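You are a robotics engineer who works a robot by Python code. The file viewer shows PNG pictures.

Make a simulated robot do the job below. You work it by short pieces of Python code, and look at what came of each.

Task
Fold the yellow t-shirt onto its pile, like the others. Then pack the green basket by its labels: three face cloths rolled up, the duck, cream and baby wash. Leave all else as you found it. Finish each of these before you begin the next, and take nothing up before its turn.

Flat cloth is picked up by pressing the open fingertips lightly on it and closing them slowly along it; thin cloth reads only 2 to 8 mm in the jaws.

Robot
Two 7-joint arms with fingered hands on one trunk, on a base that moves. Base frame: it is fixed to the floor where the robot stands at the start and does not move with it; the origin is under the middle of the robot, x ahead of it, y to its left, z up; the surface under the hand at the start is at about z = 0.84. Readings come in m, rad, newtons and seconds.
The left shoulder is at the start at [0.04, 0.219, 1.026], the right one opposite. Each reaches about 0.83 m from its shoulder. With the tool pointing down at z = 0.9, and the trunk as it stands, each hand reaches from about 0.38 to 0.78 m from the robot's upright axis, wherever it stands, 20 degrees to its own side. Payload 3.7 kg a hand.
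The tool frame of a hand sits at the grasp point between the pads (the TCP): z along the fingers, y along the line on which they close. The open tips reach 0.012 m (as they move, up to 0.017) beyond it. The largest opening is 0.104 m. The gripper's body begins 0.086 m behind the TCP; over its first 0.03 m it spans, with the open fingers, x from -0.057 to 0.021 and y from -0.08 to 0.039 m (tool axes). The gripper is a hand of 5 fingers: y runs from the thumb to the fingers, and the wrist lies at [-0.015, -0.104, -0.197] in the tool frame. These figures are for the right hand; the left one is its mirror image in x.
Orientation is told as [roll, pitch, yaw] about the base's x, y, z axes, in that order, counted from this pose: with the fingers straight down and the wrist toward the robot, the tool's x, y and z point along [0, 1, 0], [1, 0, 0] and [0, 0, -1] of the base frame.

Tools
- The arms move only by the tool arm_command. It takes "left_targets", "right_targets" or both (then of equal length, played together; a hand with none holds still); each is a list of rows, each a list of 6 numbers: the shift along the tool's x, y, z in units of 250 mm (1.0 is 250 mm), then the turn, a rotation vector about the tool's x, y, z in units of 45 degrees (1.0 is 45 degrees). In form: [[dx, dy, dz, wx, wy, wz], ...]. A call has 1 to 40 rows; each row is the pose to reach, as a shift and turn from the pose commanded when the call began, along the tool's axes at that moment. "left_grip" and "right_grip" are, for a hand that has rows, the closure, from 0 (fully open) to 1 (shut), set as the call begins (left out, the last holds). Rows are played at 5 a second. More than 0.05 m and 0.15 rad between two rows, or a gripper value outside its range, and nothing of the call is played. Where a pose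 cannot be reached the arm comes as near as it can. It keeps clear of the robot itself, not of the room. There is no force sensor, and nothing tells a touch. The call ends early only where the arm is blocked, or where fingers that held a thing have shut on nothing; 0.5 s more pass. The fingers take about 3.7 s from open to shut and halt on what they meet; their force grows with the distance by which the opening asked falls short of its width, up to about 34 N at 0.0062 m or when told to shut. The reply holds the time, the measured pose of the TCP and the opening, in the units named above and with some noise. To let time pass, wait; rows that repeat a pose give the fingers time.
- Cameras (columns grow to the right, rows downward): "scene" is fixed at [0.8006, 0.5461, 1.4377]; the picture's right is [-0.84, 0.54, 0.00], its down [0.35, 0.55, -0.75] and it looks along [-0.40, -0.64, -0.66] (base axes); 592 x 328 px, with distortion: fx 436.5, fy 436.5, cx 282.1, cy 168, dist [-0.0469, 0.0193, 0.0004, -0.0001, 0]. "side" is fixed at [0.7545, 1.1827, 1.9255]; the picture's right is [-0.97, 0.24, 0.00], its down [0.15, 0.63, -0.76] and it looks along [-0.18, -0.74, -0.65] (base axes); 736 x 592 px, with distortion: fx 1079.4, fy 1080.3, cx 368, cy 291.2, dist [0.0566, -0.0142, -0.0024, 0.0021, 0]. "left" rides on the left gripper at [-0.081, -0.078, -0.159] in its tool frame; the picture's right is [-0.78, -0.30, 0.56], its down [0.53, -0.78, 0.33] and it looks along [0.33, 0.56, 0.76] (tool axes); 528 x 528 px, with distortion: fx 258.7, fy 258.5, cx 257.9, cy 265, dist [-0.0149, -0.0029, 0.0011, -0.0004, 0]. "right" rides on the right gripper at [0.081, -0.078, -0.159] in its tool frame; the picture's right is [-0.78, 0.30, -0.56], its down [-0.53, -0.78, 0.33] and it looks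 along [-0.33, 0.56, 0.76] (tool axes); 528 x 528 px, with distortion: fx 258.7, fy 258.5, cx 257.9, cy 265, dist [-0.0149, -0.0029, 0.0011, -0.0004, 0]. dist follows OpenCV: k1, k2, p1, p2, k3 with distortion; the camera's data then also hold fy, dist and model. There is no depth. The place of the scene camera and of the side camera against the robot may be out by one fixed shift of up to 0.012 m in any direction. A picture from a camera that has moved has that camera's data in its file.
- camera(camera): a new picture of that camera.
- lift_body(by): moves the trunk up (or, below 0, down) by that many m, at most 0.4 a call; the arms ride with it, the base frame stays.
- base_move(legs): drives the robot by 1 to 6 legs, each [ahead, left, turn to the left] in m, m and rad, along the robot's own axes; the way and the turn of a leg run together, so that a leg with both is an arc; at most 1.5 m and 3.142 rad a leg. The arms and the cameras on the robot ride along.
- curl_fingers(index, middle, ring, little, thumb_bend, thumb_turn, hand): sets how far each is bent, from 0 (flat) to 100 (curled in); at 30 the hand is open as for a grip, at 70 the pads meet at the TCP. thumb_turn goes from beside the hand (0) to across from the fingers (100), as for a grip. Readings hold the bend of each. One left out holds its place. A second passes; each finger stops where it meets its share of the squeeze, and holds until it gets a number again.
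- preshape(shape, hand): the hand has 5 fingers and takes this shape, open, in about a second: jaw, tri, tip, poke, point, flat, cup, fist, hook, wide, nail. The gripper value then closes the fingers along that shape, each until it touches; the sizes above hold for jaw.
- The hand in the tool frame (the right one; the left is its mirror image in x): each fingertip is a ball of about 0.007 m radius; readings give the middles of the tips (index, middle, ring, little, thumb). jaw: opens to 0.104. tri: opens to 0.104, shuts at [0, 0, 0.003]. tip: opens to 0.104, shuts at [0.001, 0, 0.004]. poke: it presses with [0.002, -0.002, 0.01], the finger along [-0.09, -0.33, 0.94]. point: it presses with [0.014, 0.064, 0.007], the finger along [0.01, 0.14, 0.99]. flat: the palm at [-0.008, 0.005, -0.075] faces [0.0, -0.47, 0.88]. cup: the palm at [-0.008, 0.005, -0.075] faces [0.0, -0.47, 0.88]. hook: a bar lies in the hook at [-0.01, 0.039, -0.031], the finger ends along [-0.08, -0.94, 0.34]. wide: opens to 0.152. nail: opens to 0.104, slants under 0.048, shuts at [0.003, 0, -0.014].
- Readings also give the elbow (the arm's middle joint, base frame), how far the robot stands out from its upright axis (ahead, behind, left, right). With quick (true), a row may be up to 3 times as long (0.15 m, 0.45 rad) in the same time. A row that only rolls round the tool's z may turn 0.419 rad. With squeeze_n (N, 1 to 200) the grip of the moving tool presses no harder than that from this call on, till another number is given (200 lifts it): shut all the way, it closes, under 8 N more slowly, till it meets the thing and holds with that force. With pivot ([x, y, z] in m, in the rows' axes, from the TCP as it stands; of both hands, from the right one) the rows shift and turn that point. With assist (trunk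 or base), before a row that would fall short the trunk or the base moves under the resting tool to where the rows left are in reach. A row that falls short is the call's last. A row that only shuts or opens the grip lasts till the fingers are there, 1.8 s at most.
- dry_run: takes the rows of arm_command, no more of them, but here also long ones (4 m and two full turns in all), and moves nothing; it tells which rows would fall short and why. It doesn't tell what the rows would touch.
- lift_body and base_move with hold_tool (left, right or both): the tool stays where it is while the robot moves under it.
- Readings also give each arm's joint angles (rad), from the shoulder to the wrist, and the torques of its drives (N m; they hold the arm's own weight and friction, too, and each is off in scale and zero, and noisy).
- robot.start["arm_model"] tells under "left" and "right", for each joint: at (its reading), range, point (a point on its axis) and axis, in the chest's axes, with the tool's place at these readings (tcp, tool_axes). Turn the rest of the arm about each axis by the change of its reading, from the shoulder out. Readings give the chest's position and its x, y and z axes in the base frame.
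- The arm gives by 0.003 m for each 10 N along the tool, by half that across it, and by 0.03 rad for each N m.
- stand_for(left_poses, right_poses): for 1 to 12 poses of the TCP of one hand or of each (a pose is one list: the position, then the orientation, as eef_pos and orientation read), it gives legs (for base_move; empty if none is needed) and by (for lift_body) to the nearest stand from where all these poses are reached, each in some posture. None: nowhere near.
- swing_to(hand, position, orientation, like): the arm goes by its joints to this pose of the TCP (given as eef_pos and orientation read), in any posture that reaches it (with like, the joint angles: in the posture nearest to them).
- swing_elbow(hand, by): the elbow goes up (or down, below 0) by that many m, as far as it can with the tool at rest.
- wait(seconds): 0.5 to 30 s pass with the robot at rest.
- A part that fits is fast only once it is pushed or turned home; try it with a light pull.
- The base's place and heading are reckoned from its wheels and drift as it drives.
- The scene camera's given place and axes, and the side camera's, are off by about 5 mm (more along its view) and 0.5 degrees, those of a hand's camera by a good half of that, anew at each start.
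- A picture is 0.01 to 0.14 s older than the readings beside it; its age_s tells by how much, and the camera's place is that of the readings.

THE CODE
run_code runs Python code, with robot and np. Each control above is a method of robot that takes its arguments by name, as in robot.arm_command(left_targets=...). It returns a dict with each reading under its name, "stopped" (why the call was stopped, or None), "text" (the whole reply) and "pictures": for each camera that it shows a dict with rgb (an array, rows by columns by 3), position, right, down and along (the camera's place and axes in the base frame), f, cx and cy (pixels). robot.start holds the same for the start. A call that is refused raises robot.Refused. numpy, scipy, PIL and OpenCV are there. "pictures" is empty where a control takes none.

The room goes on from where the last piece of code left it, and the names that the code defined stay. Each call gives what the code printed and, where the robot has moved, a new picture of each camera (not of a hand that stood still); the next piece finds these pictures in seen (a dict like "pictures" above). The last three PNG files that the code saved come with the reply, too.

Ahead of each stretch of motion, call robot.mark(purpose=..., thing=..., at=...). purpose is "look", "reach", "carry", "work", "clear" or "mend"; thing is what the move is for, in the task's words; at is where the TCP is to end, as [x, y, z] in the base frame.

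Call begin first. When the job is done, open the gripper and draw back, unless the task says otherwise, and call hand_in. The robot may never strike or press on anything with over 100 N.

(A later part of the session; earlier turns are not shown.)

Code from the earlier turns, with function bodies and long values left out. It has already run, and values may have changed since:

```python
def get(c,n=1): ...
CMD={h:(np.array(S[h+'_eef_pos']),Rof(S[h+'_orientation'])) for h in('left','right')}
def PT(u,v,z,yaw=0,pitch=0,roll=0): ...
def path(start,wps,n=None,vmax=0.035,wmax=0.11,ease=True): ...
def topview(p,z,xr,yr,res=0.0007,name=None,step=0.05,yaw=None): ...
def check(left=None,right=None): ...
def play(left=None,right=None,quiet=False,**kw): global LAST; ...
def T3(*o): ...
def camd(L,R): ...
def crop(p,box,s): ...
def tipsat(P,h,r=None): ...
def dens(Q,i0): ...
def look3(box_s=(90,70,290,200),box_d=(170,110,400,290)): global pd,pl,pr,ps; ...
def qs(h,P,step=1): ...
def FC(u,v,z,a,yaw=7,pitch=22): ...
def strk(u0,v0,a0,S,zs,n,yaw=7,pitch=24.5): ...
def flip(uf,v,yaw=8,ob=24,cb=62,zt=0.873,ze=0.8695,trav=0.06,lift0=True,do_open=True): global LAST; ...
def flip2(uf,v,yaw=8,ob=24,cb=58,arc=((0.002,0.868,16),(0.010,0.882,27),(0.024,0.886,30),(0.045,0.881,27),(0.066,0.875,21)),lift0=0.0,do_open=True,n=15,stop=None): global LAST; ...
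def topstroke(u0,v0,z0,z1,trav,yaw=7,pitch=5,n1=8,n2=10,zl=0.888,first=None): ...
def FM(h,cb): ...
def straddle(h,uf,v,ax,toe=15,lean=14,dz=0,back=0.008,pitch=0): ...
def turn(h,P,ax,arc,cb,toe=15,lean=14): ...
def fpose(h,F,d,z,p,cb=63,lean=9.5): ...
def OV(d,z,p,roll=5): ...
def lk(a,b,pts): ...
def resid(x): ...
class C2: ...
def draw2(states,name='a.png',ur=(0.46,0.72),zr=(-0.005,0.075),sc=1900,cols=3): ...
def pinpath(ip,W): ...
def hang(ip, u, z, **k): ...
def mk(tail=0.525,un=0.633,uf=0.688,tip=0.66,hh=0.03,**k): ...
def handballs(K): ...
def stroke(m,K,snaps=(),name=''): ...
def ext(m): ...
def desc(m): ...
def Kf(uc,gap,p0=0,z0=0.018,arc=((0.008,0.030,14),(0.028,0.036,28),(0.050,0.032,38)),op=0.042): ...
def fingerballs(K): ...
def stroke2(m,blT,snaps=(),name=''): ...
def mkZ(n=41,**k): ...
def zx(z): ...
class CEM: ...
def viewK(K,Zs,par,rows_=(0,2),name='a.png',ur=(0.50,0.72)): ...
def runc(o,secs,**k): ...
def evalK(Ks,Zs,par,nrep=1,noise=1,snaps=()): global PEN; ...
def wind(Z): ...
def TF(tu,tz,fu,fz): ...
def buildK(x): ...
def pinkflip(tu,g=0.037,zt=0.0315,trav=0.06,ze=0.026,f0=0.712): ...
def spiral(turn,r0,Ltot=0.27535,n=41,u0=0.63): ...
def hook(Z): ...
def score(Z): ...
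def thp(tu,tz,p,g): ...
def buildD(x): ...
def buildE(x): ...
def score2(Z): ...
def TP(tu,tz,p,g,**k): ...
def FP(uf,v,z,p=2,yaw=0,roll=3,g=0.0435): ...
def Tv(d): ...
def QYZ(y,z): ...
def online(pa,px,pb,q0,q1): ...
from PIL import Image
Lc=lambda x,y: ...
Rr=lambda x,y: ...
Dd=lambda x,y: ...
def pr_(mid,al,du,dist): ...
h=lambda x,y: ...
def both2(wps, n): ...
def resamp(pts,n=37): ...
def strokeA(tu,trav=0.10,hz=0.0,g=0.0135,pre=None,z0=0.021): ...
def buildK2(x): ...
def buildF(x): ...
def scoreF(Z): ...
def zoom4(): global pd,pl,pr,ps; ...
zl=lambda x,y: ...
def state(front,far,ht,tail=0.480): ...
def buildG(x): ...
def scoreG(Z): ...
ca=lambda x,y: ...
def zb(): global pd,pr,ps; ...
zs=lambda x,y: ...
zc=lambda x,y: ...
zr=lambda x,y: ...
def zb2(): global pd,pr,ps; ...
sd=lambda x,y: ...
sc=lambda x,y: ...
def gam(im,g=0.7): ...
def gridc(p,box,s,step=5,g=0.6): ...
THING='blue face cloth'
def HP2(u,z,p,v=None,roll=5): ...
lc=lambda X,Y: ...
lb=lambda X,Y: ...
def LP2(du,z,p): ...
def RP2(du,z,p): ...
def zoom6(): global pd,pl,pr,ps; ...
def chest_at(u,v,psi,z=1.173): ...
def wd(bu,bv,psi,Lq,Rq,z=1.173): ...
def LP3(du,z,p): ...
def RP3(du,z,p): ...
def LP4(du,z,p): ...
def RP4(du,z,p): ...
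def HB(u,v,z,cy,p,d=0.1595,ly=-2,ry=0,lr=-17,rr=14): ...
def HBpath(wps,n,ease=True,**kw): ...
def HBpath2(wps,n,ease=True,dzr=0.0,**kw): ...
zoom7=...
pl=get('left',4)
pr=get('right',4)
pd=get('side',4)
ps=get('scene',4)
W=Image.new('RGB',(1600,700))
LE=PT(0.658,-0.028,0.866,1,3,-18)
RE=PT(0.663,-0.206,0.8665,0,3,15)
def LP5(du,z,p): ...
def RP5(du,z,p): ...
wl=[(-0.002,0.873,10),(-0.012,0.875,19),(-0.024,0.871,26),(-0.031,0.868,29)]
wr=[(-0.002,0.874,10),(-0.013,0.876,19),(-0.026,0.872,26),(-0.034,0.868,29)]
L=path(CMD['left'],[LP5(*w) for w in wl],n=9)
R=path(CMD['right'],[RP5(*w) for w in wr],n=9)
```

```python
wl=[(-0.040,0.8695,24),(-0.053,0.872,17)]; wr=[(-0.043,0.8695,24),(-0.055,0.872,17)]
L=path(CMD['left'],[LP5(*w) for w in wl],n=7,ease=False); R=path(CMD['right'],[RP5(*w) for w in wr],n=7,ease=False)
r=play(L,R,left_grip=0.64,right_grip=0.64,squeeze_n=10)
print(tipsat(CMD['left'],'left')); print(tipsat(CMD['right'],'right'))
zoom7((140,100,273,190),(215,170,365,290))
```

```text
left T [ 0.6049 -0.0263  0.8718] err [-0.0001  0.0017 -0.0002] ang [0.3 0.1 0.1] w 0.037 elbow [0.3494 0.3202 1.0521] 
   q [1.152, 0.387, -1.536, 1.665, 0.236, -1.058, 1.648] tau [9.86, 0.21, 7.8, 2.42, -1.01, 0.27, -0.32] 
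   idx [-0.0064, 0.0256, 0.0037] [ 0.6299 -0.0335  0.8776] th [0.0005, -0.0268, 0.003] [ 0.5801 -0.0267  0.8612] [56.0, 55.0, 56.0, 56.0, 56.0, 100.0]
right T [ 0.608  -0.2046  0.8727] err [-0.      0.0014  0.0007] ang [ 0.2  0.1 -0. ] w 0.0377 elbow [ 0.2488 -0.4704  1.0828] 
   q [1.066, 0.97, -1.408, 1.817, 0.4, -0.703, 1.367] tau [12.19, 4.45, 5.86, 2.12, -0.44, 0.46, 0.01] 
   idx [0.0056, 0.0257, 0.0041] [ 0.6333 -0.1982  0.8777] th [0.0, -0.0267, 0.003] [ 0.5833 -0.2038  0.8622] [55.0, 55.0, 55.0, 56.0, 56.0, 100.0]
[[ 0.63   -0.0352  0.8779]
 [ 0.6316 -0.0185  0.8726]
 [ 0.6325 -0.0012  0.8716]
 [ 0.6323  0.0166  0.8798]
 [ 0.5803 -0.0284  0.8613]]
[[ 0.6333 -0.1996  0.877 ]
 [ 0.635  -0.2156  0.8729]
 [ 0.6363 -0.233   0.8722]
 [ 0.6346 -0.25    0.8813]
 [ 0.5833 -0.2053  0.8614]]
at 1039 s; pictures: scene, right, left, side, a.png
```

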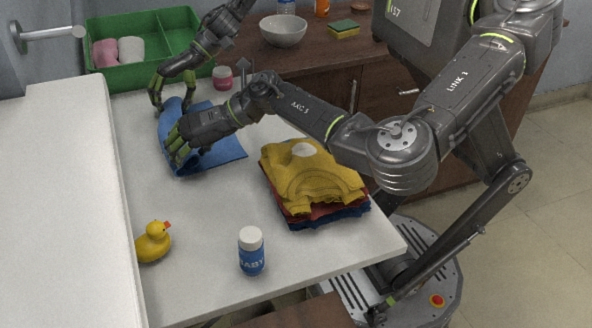

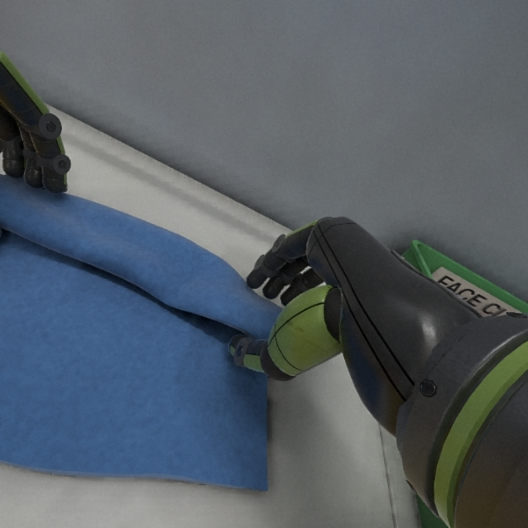

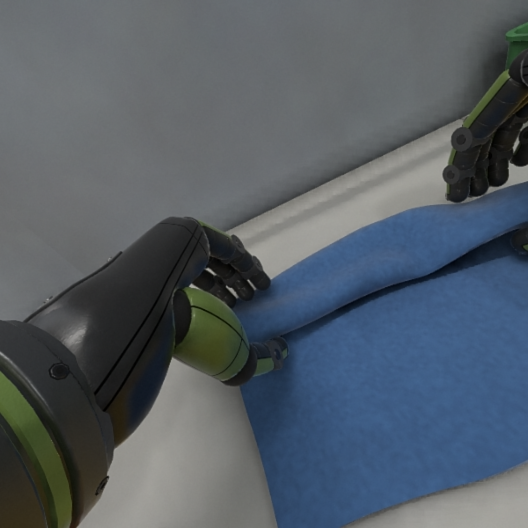

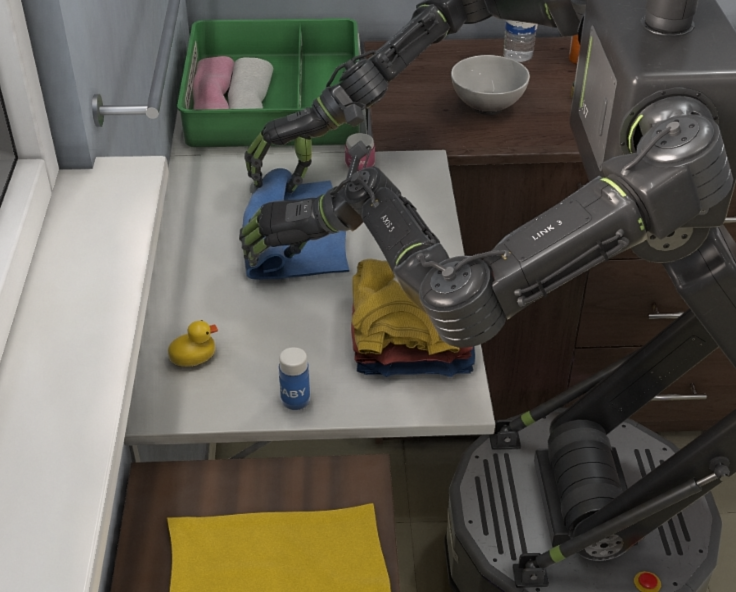

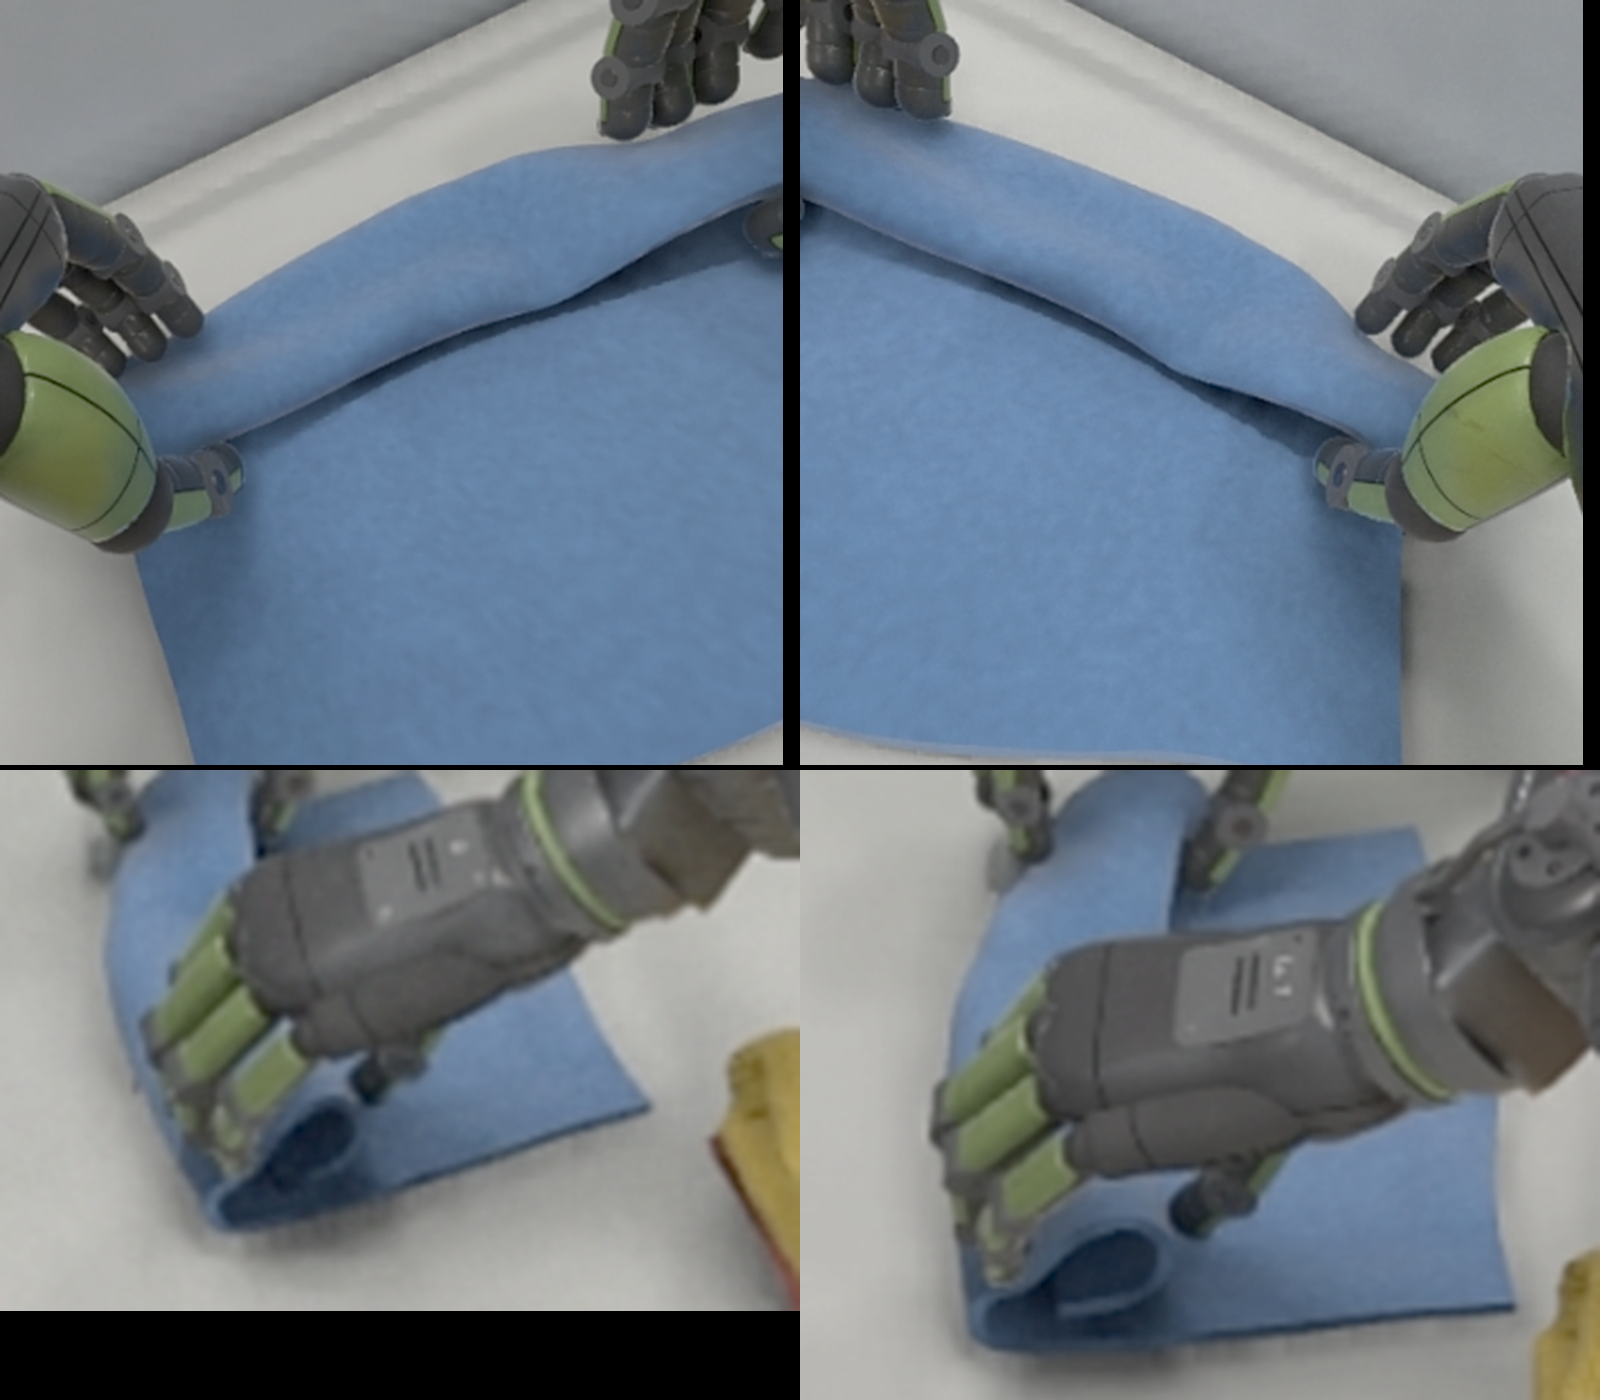

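```python
wl=[(-0.055,0.890,12),(-0.040,0.903,0),(-0.022,0.897,-8)]; wr=[(-0.058,0.892,12),(-0.046,0.906,0),(-0.030,0.900,-8)]
L=path(CMD['left'],[LP5(*w) for w in wl],n=9); R=path(CMD['right'],[RP5(*w) for w in wr],n=9)
robot.mark(purpose='reach',thing=THING,at=[float(x) for x in RP5(-0.030,0.86,-10)[0]])
if check(L,R):
    r=play(L,R)
    zoom7((140,100,273,190),(215,170,365,290))
    a=topview(pl,0.86,(0.47,0.69),(-0.30,0.06),res=0.0005); b=topview(pr,0.86,(0.47,0.69),(-0.30,0.06),res=0.0005)
    W=Image.new('RGB',(a.width*2,a.height)); W.paste(a,(0,0)); W.paste(b,(a.width,0)); gam(W).save('t.png')
```

```text
left elbow lowest [0.3542 0.318  1.0605] last [0.3792 0.2764 1.1022] v range 0.2764 0.318 wrist last [0.5582 0.044  1.0939] maxerr 0.0000 q [ 1.33  0.25 -1.44  1.25  1.01 -1.07  1.18]
right elbow lowest [ 0.2538 -0.4731  1.0904] last [ 0.3124 -0.4304  1.1258] v range -0.4731 -0.4304 wrist last [ 0.5556 -0.2682  1.1004] maxerr 0.0000 q [ 1.37  0.78 -1.49  1.43  1.26 -0.97  0.81]
every row is in reach
left T [ 0.6354 -0.0263  0.8971] err [-0.0006  0.0017  0.0001] ang [ 0.2 -0.  -0.1] w 0.037 elbow [0.3779 0.281  1.102 ] 
   q [1.33, 0.257, -1.435, 1.265, 1.002, -1.087, 1.187] tau [11.38, -0.92, 7.48, 1.43, -0.3, 0.4, -0.34] 
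   idx [-0.0064, 0.0256, 0.0037] [ 0.6605 -0.0336  0.8919] th [0.0005, -0.0268, 0.003] [ 0.6085 -0.0267  0.8979] [56.0, 55.0, 56.0, 56.0, 56.0, 100.0]
right T [ 0.633  -0.2043  0.9015] err [0.     0.0017 0.0015] ang [-0.  -0.  -0.1] w 0.0377 elbow [ 0.3101 -0.4297  1.128 ] 
   q [1.372, 0.785, -1.484, 1.449, 1.253, -0.97, 0.827] tau [15.23, 1.19, 6.24, 0.02, -0.15, 0.67, 0.05] 
   idx [0.0056, 0.0257, 0.0041] [ 0.6581 -0.1979  0.8953] th [0.0, -0.0267, 0.003] [ 0.6062 -0.2035  0.9023] [55.0, 55.0, 55.0, 56.0, 56.0, 100.0]
at 1041 s; pictures: scene, right, left, side, a.png, t.png
```

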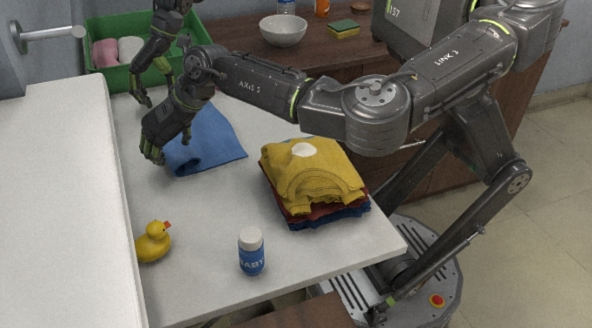

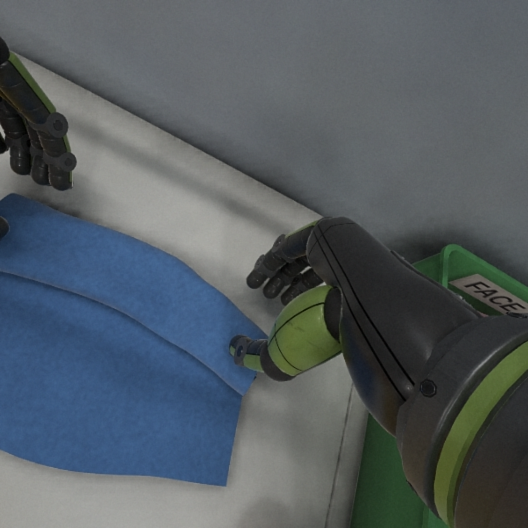

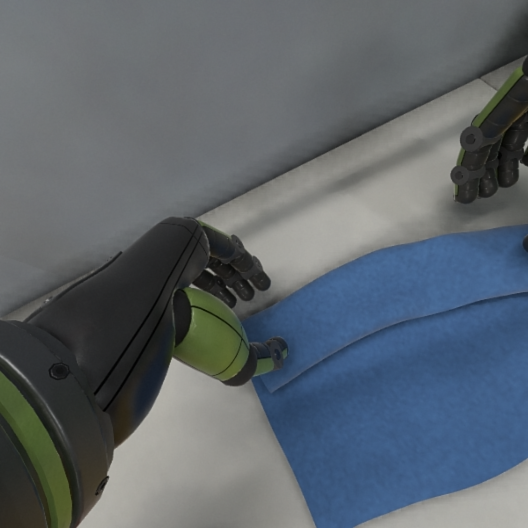

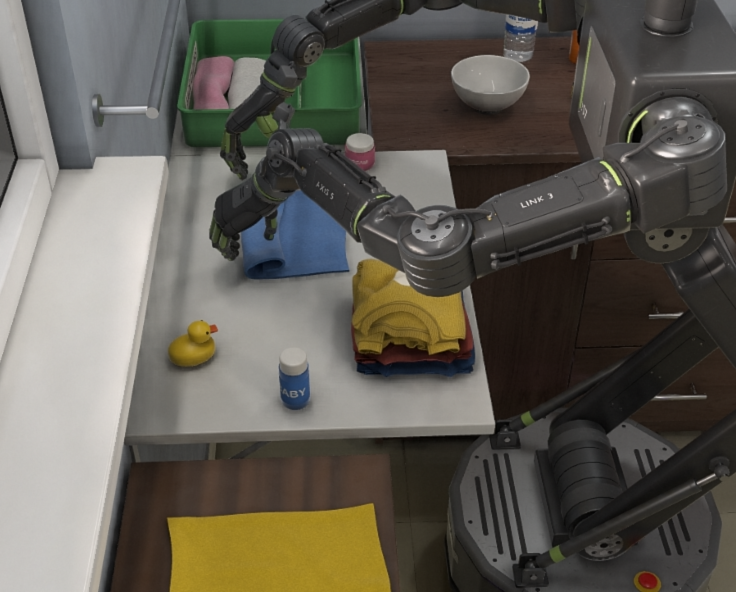

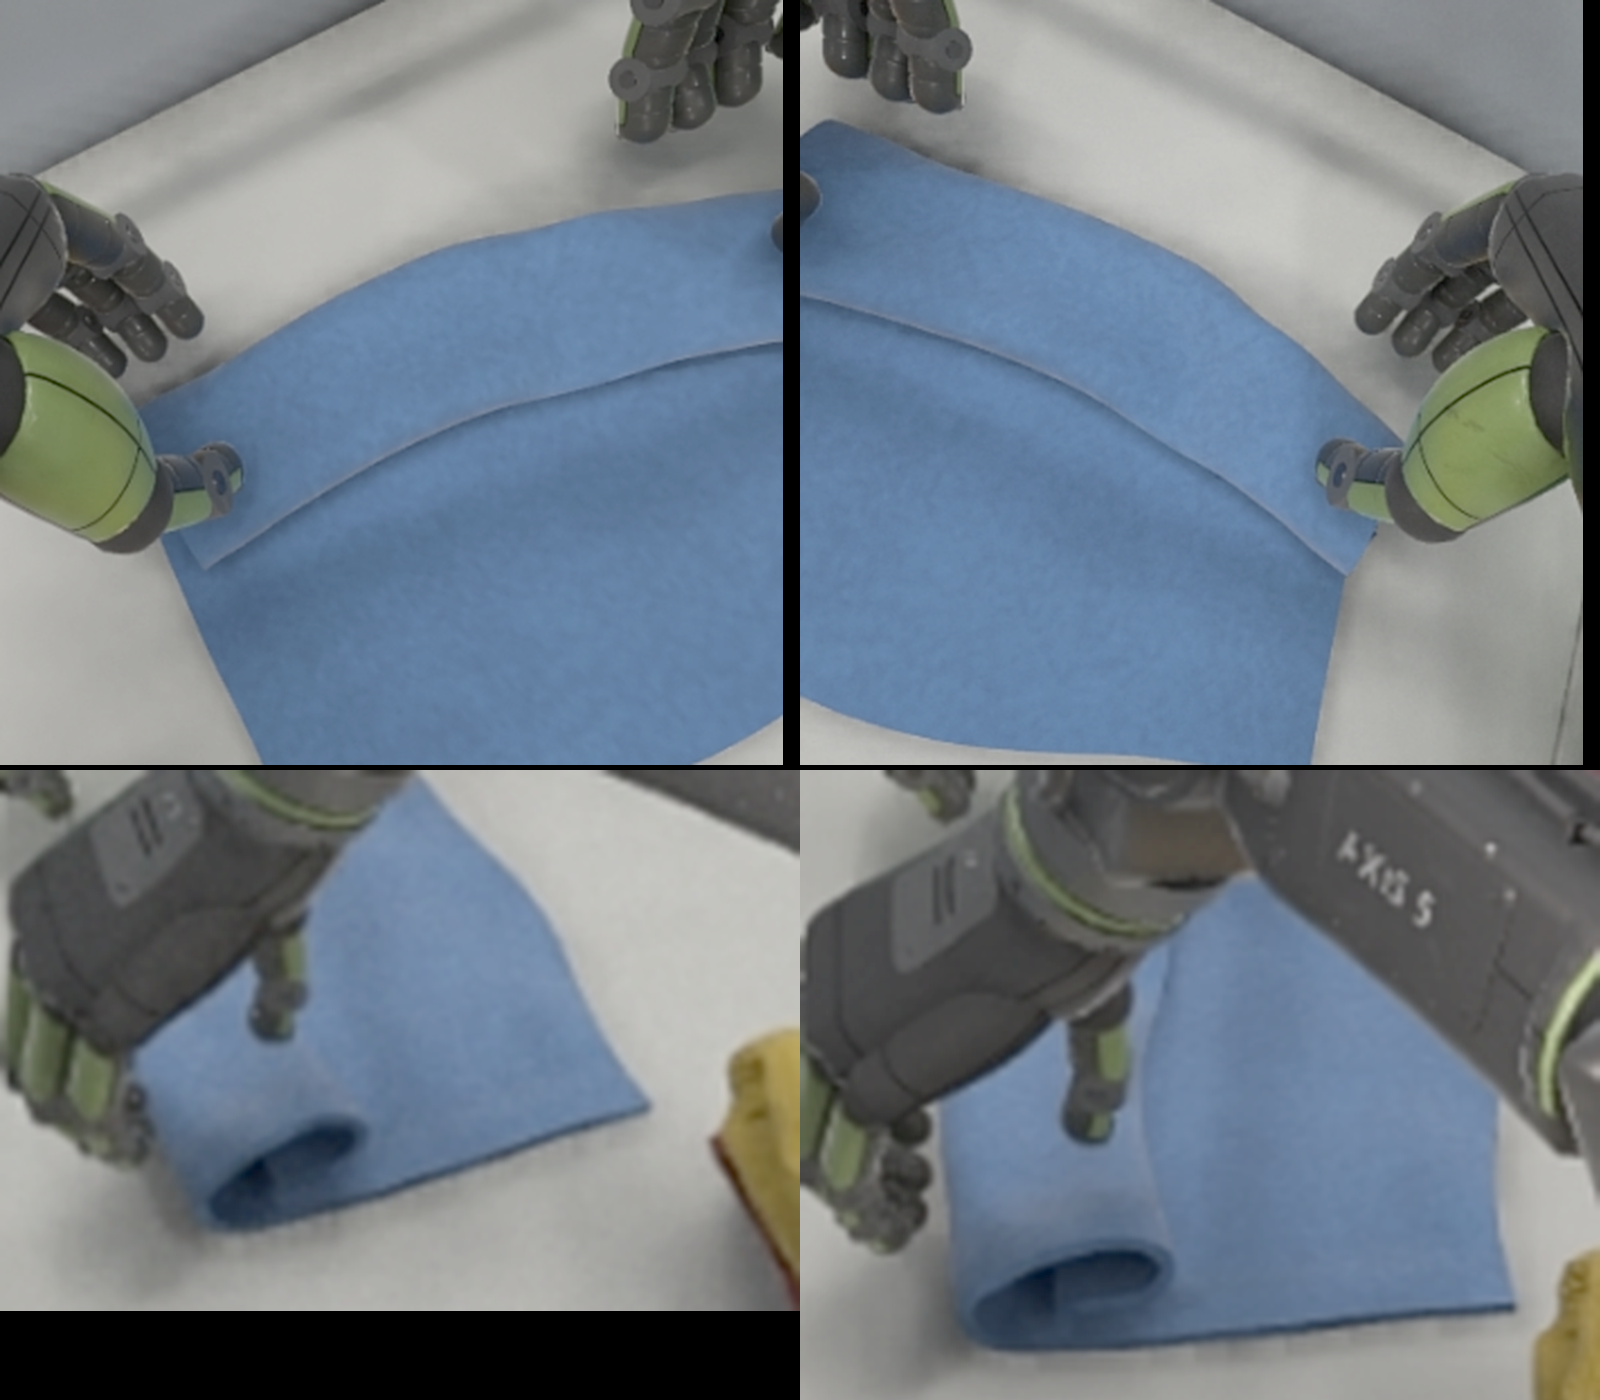

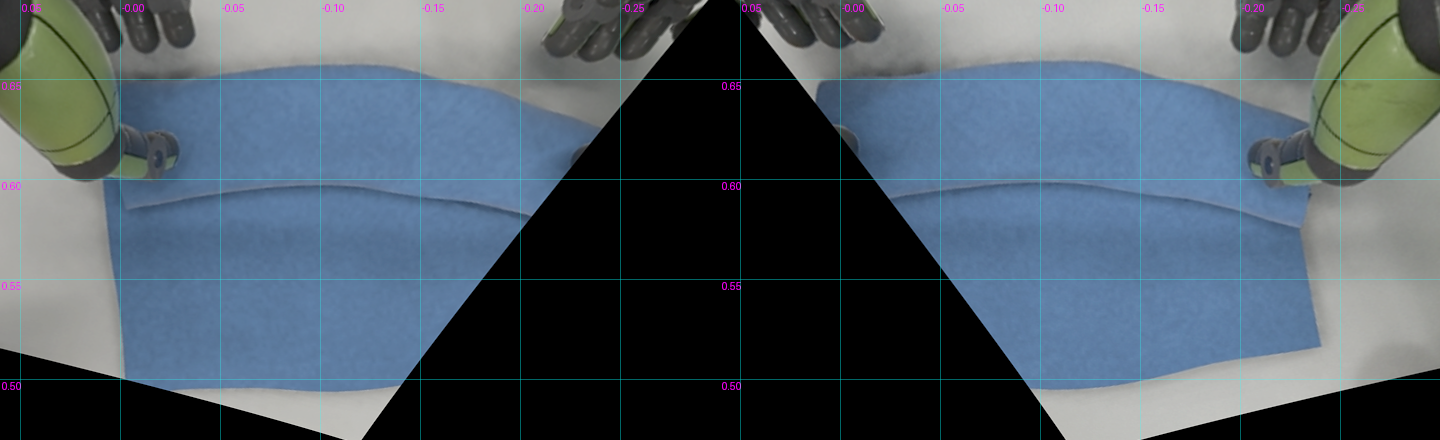

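```python
uL6,vL6=0.639,-0.036; uR6,vR6=0.626,-0.199
def LP6(du,z,p): return PT(uL6+du,vL6,0.842+z,-2,p,-17)
def RP6(du,z,p): return PT(uR6+du,vR6,0.842+z,-1,p,14)
L=path(CMD['left'],[LP6(0.001,0.035,-10),LP6(0,0.0185,-10)],n=7); R=path(CMD['right'],[RP6(0.001,0.037,-12),RP6(0,0.0195,-13)],n=7)
print(camd(L,R))
r=play(L,R,left_grip=0.67,right_grip=0.67,squeeze_n=10)
print(tipsat(CMD['left'],'left')); print(tipsat(CMD['right'],'right'))
zoom7((140,100,273,190),(215,170,365,290))
```

```text
[0.1  0.1  0.09 0.09 0.09 0.09 0.09]
left T [ 0.6397 -0.0339  0.8619] err [0.0007 0.0021 0.0014] ang [ 0.2 -0.2  0. ] w 0.034 elbow [0.3773 0.2628 1.0891] 
   q [1.293, 0.201, -1.463, 1.138, 1.042, -1.014, 1.098] tau [10.24, -1.54, 5.75, 1.65, -0.03, 0.27, -0.28] 
   idx [-0.0059, 0.0238, 0.0037] [ 0.6626 -0.0414  0.856 ] th [0.0, -0.025, 0.0035] [ 0.6145 -0.034   0.8629] [57.0, 57.0, 57.0, 56.0, 57.0, 100.0]
right T [ 0.6262 -0.1972  0.8636] err [0.0002 0.0018 0.0021] ang [ 0.2 -0.  -0.1] w 0.0348 elbow [ 0.3186 -0.4158  1.1129] 
   q [1.319, 0.73, -1.494, 1.365, 1.285, -0.981, 0.808] tau [13.32, 1.25, 5.18, 0.16, 0.02, 0.55, 0.01] 
   idx [0.0055, 0.0247, 0.0041] [ 0.6498 -0.1913  0.8555] th [0.0001, -0.0251, 0.0032] [ 0.6011 -0.1959  0.8663] [57.0, 57.0, 57.0, 57.0, 56.0, 100.0]
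[[ 0.6619 -0.0435  0.8546]
 [ 0.6628 -0.0276  0.849 ]
 [ 0.6624 -0.0109  0.8489]
 [ 0.6673  0.0076  0.8538]
 [ 0.6138 -0.0361  0.8615]]
[[ 0.6496 -0.1931  0.8534]
 [ 0.6479 -0.2096  0.8493]
 [ 0.6474 -0.2266  0.8502]
 [ 0.6514 -0.2442  0.8572]
 [ 0.6009 -0.1977  0.8641]]
at 1043 s; pictures: scene, right, left, side, a.png
```

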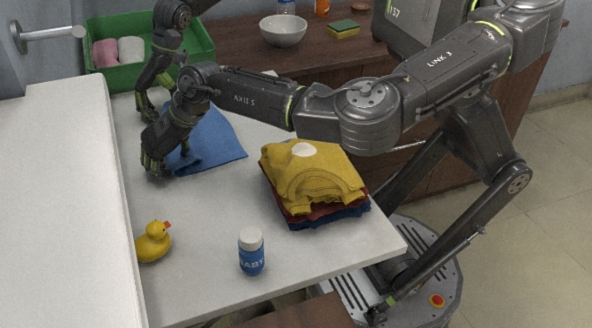

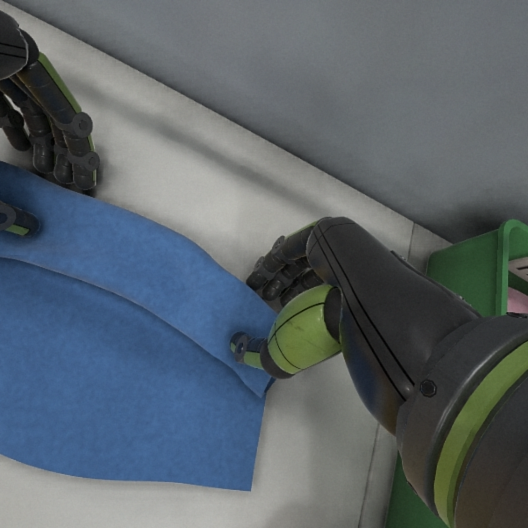

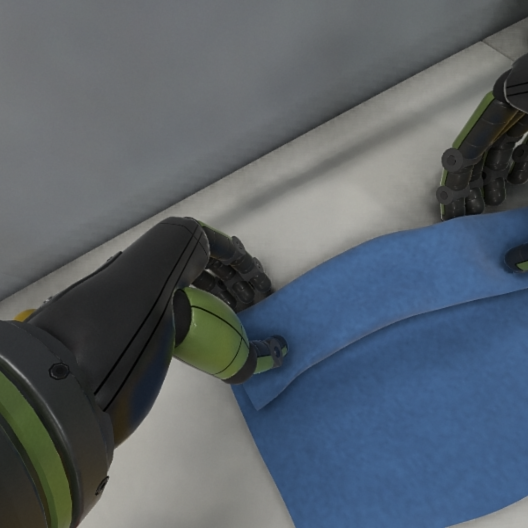

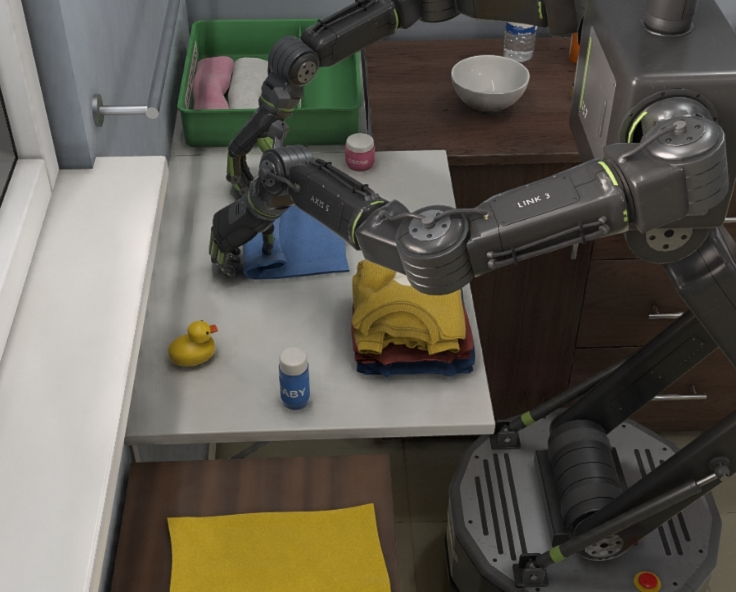

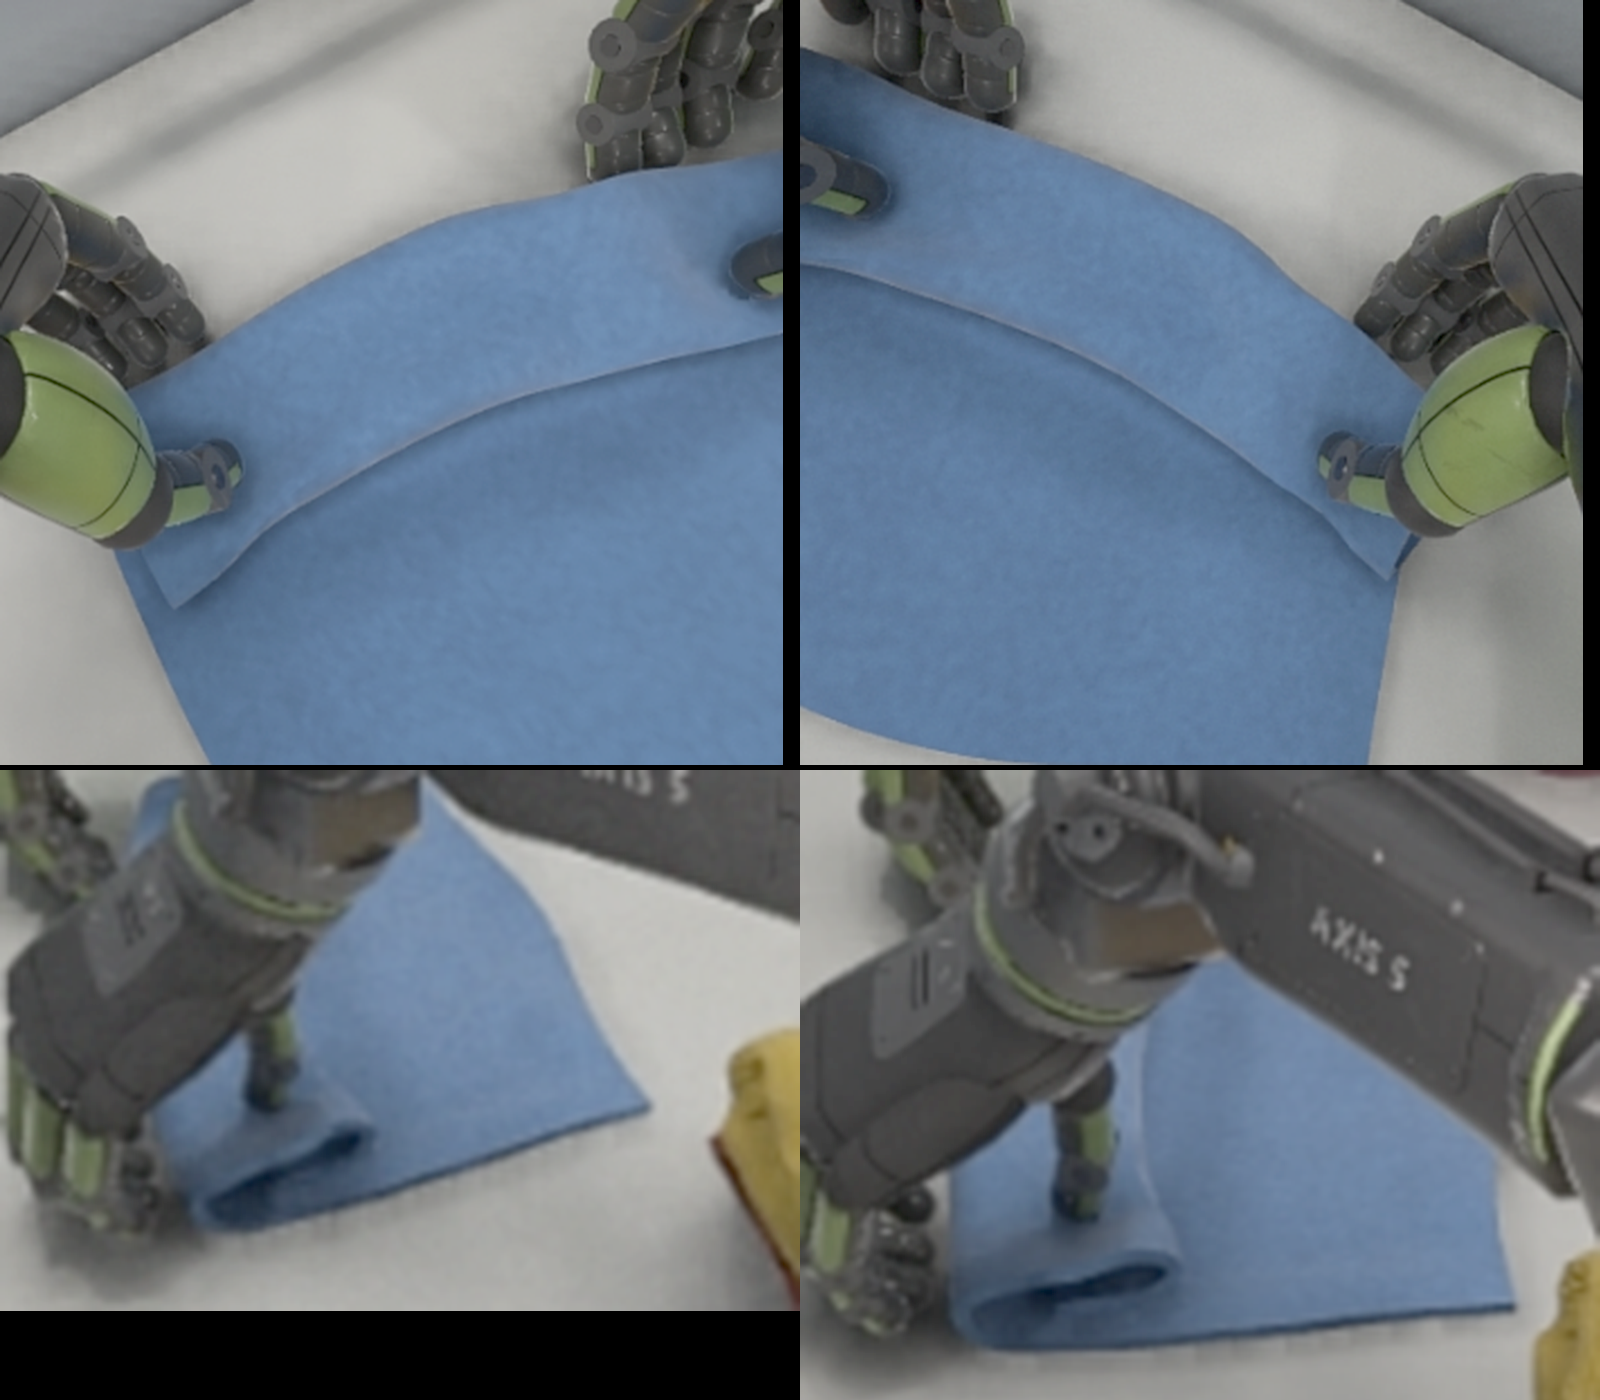

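```python
robot.mark(purpose='work',thing=THING,at=[float(x) for x in RP6(-0.066,0.03,27)[0]])
L=path(CMD['left'],[LP6(-0.003,0.0178,-15),LP6(-0.006,0.0175,-21)],n=5,ease=False); L+=[L[-1]]*3
R=path(CMD['right'],[RP6(-0.003,0.0188,-18),RP6(-0.006,0.018,-23)],n=5,ease=False); R+=[R[-1]]*3
r=play(L,R,left_grip=1,right_grip=1,squeeze_n=10)
zoom7((140,100,273,190),(215,170,365,290))
a=topview(pl,0.856,(0.47,0.69),(-0.30,0.06),res=0.0005); b=topview(pr,0.856,(0.47,0.69),(-0.30,0.06),res=0.0005)
W=Image.new('RGB',(a.width*2,a.height)); W.paste(a,(0,0)); W.paste(b,(a.width,0)); gam(W).save('t.png')
```

```text
left T [ 0.6329 -0.0346  0.8601] err [-0.0001  0.0014  0.0006] ang [ 0.3 -0.2 -0.1] w 0.0 elbow [0.3821 0.2328 1.093 ] 
   q [1.306, 0.106, -1.403, 0.915, 1.243, -1.138, 0.909] tau [10.86, -0.18, 5.11, 1.52, -0.08, 0.17, -0.34] 
   idx [-0.005, 0.0045, 0.005] [ 0.6357 -0.0409  0.8554] th [0.0001, -0.0137, 0.0035] [ 0.6189 -0.035   0.8618] [68.0, 70.0, 72.0, 72.0, 70.0, 100.0]
right T [ 0.6198 -0.1977  0.8614] err [-0.0002  0.0013  0.0014] ang [ 0.1 -0.2  0.1] w 0.0 elbow [ 0.334  -0.3944  1.113 ] 
   q [1.335, 0.646, -1.475, 1.197, 1.44, -1.133, 0.686] tau [15.31, 1.89, 4.9, 0.13, 0.01, 0.47, 0.07] 
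   idx [0.0076, 0.0034, 0.0035] [ 0.6224 -0.1896  0.8587] th [-0.0004, -0.0173, 0.0052] [ 0.6019 -0.1966  0.8634] [70.0, 70.0, 71.0, 72.0, 70.0, 100.0]
at 1045 s; pictures: scene, right, left, side, a.png, t.png
```

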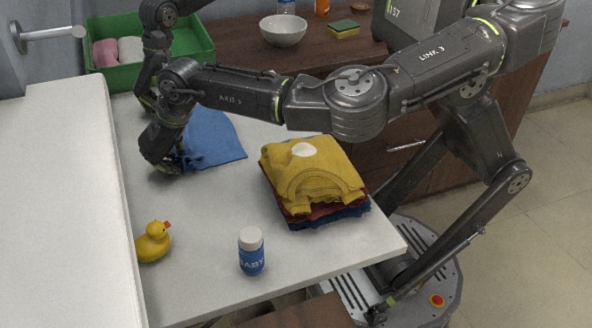

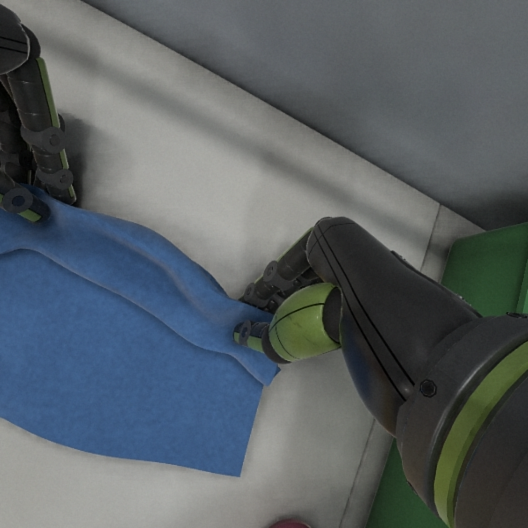

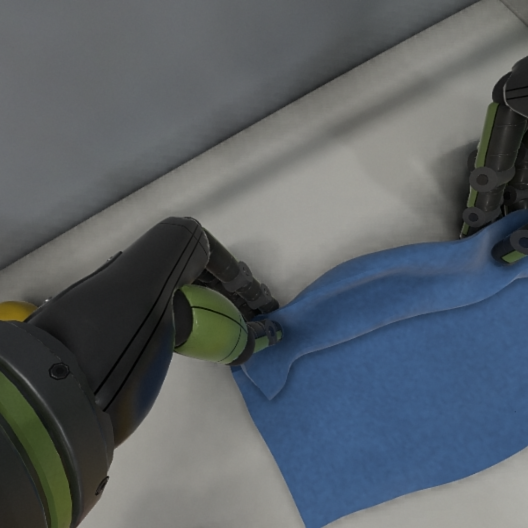

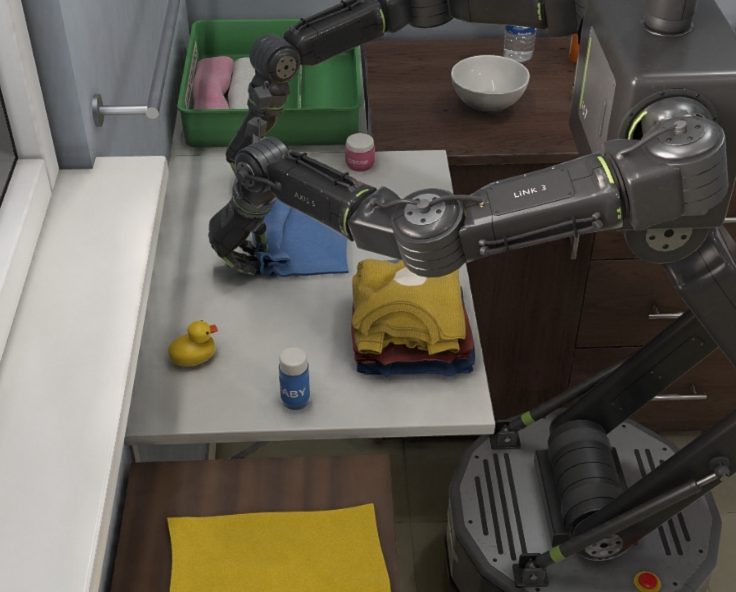

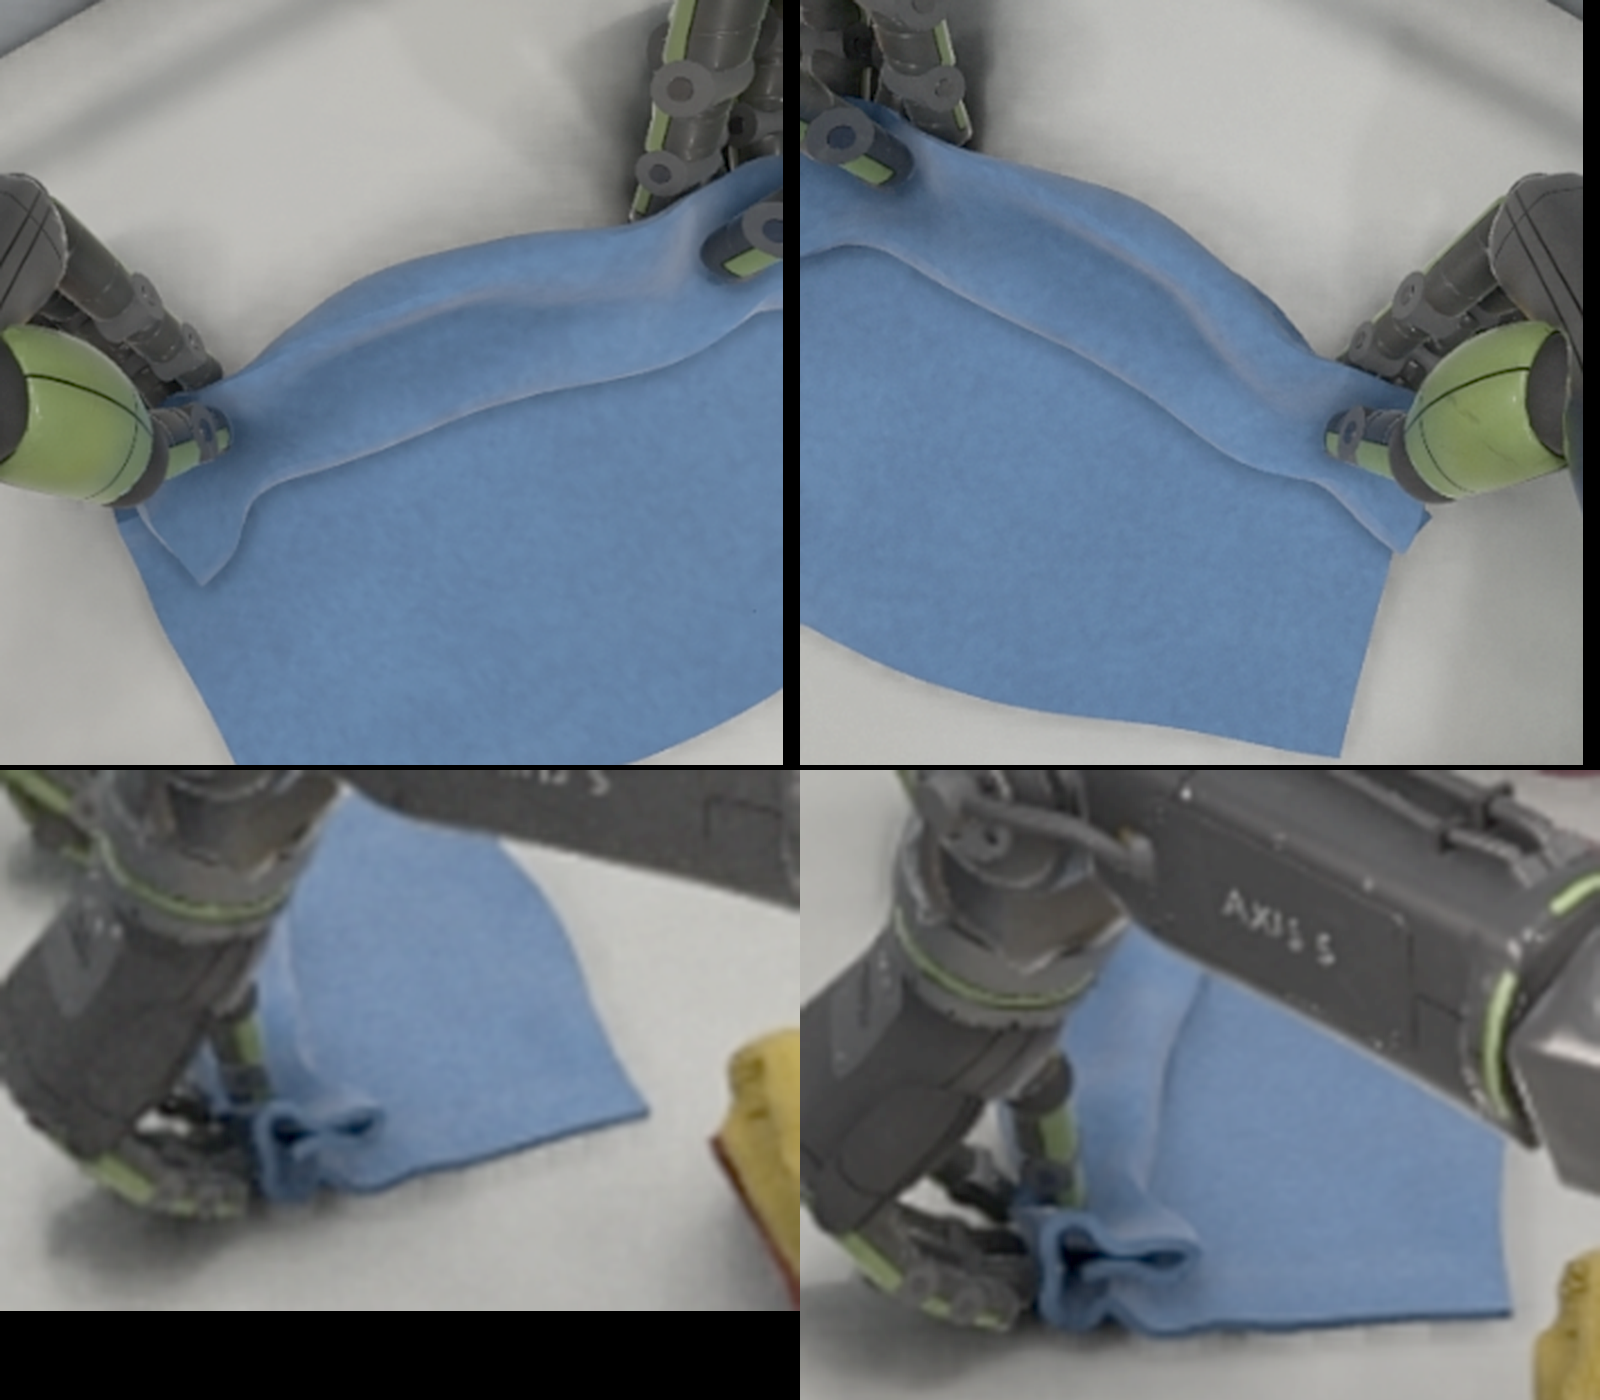

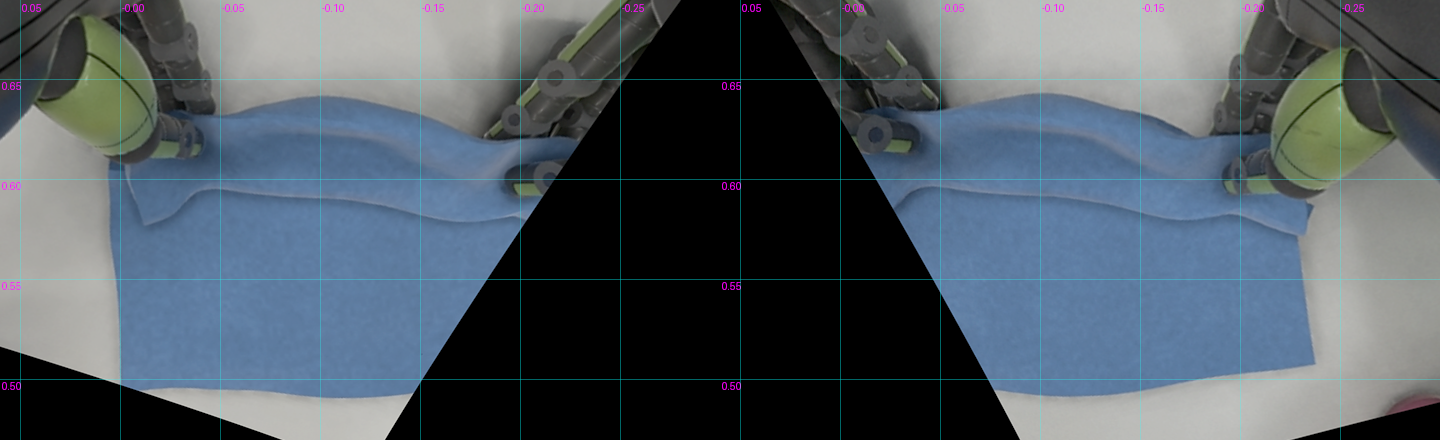

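```python
FL=[(-0.009,0.031,-14),(-0.018,0.046,-5),(-0.034,0.053,6),(-0.053,0.048,17),(-0.066,0.038,24),(-0.074,0.030,27)]
FR=[(-0.009,0.031,-15),(-0.017,0.045,-5),(-0.033,0.051,6),(-0.051,0.047,17),(-0.063,0.038,24),(-0.070,0.031,27)]
L=path(CMD['left'],[LP6(*w) for w in FL],n=14); R=path(CMD['right'],[RP6(*w) for w in FR],n=14)
print(camd(L,R))
if check(L,R):
    r=play(L,R,squeeze_n=10)
    zoom7((150,95,283,185),(225,165,375,285))
```

```text
[0.09 0.09 0.09 0.09 0.09 0.09 0.09 0.09 0.09 0.09 0.09 0.09 0.09 0.09]
left elbow lowest [0.3379 0.3275 1.0318] last [0.3379 0.3275 1.0318] v range 0.241 0.3275 wrist last [0.391  0.0421 0.9887] maxerr 0.0000 q [ 1.08  0.42 -1.61  1.83 -0.09 -1.14  1.8 ]
right elbow lowest [ 0.2131 -0.4901  1.0672] last [ 0.2131 -0.4901  1.0672] v range -0.4901 -0.4044 wrist last [ 0.3766 -0.2581  0.9928] maxerr 0.0000 q [ 0.89  1.07 -1.4   2.05 -0.11 -0.8   1.71]
every row is in reach
left T [ 0.5648 -0.0344  0.8726] err [-0.0002  0.0016  0.0006] ang [0.  0.1 0.2] w 0.0 elbow [0.3375 0.3299 1.0339] 
   q [1.086, 0.419, -1.62, 1.833, -0.086, -1.148, 1.798] tau [8.1, 0.3, 6.63, 3.0, -0.66, 0.13, -0.36] 
   idx [-0.0062, 0.0047, 0.0048] [ 0.57   -0.0419  0.8723] th [-0.0011, -0.0125, 0.0042] [ 0.5552 -0.0364  0.8636] [68.0, 69.0, 72.0, 72.0, 70.0, 100.0]
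right T [ 0.5557 -0.1974  0.8749] err [-0.0003  0.0016  0.0019] ang [-0.   0.2  0.1] w 0.0 elbow [ 0.2127 -0.4878  1.0721] 
   q [0.916, 1.068, -1.424, 2.056, -0.101, -0.806, 1.712] tau [9.82, 4.53, 5.1, 2.3, -0.64, 0.23, 0.02] 
   idx [0.006, 0.0027, 0.004] [ 0.5593 -0.1906  0.8739] th [-0.0007, -0.0145, 0.0043] [ 0.5447 -0.1968  0.8645] [69.0, 68.0, 71.0, 72.0, 70.0, 100.0]
at 1049 s; pictures: scene, right, left, side, a.png
```

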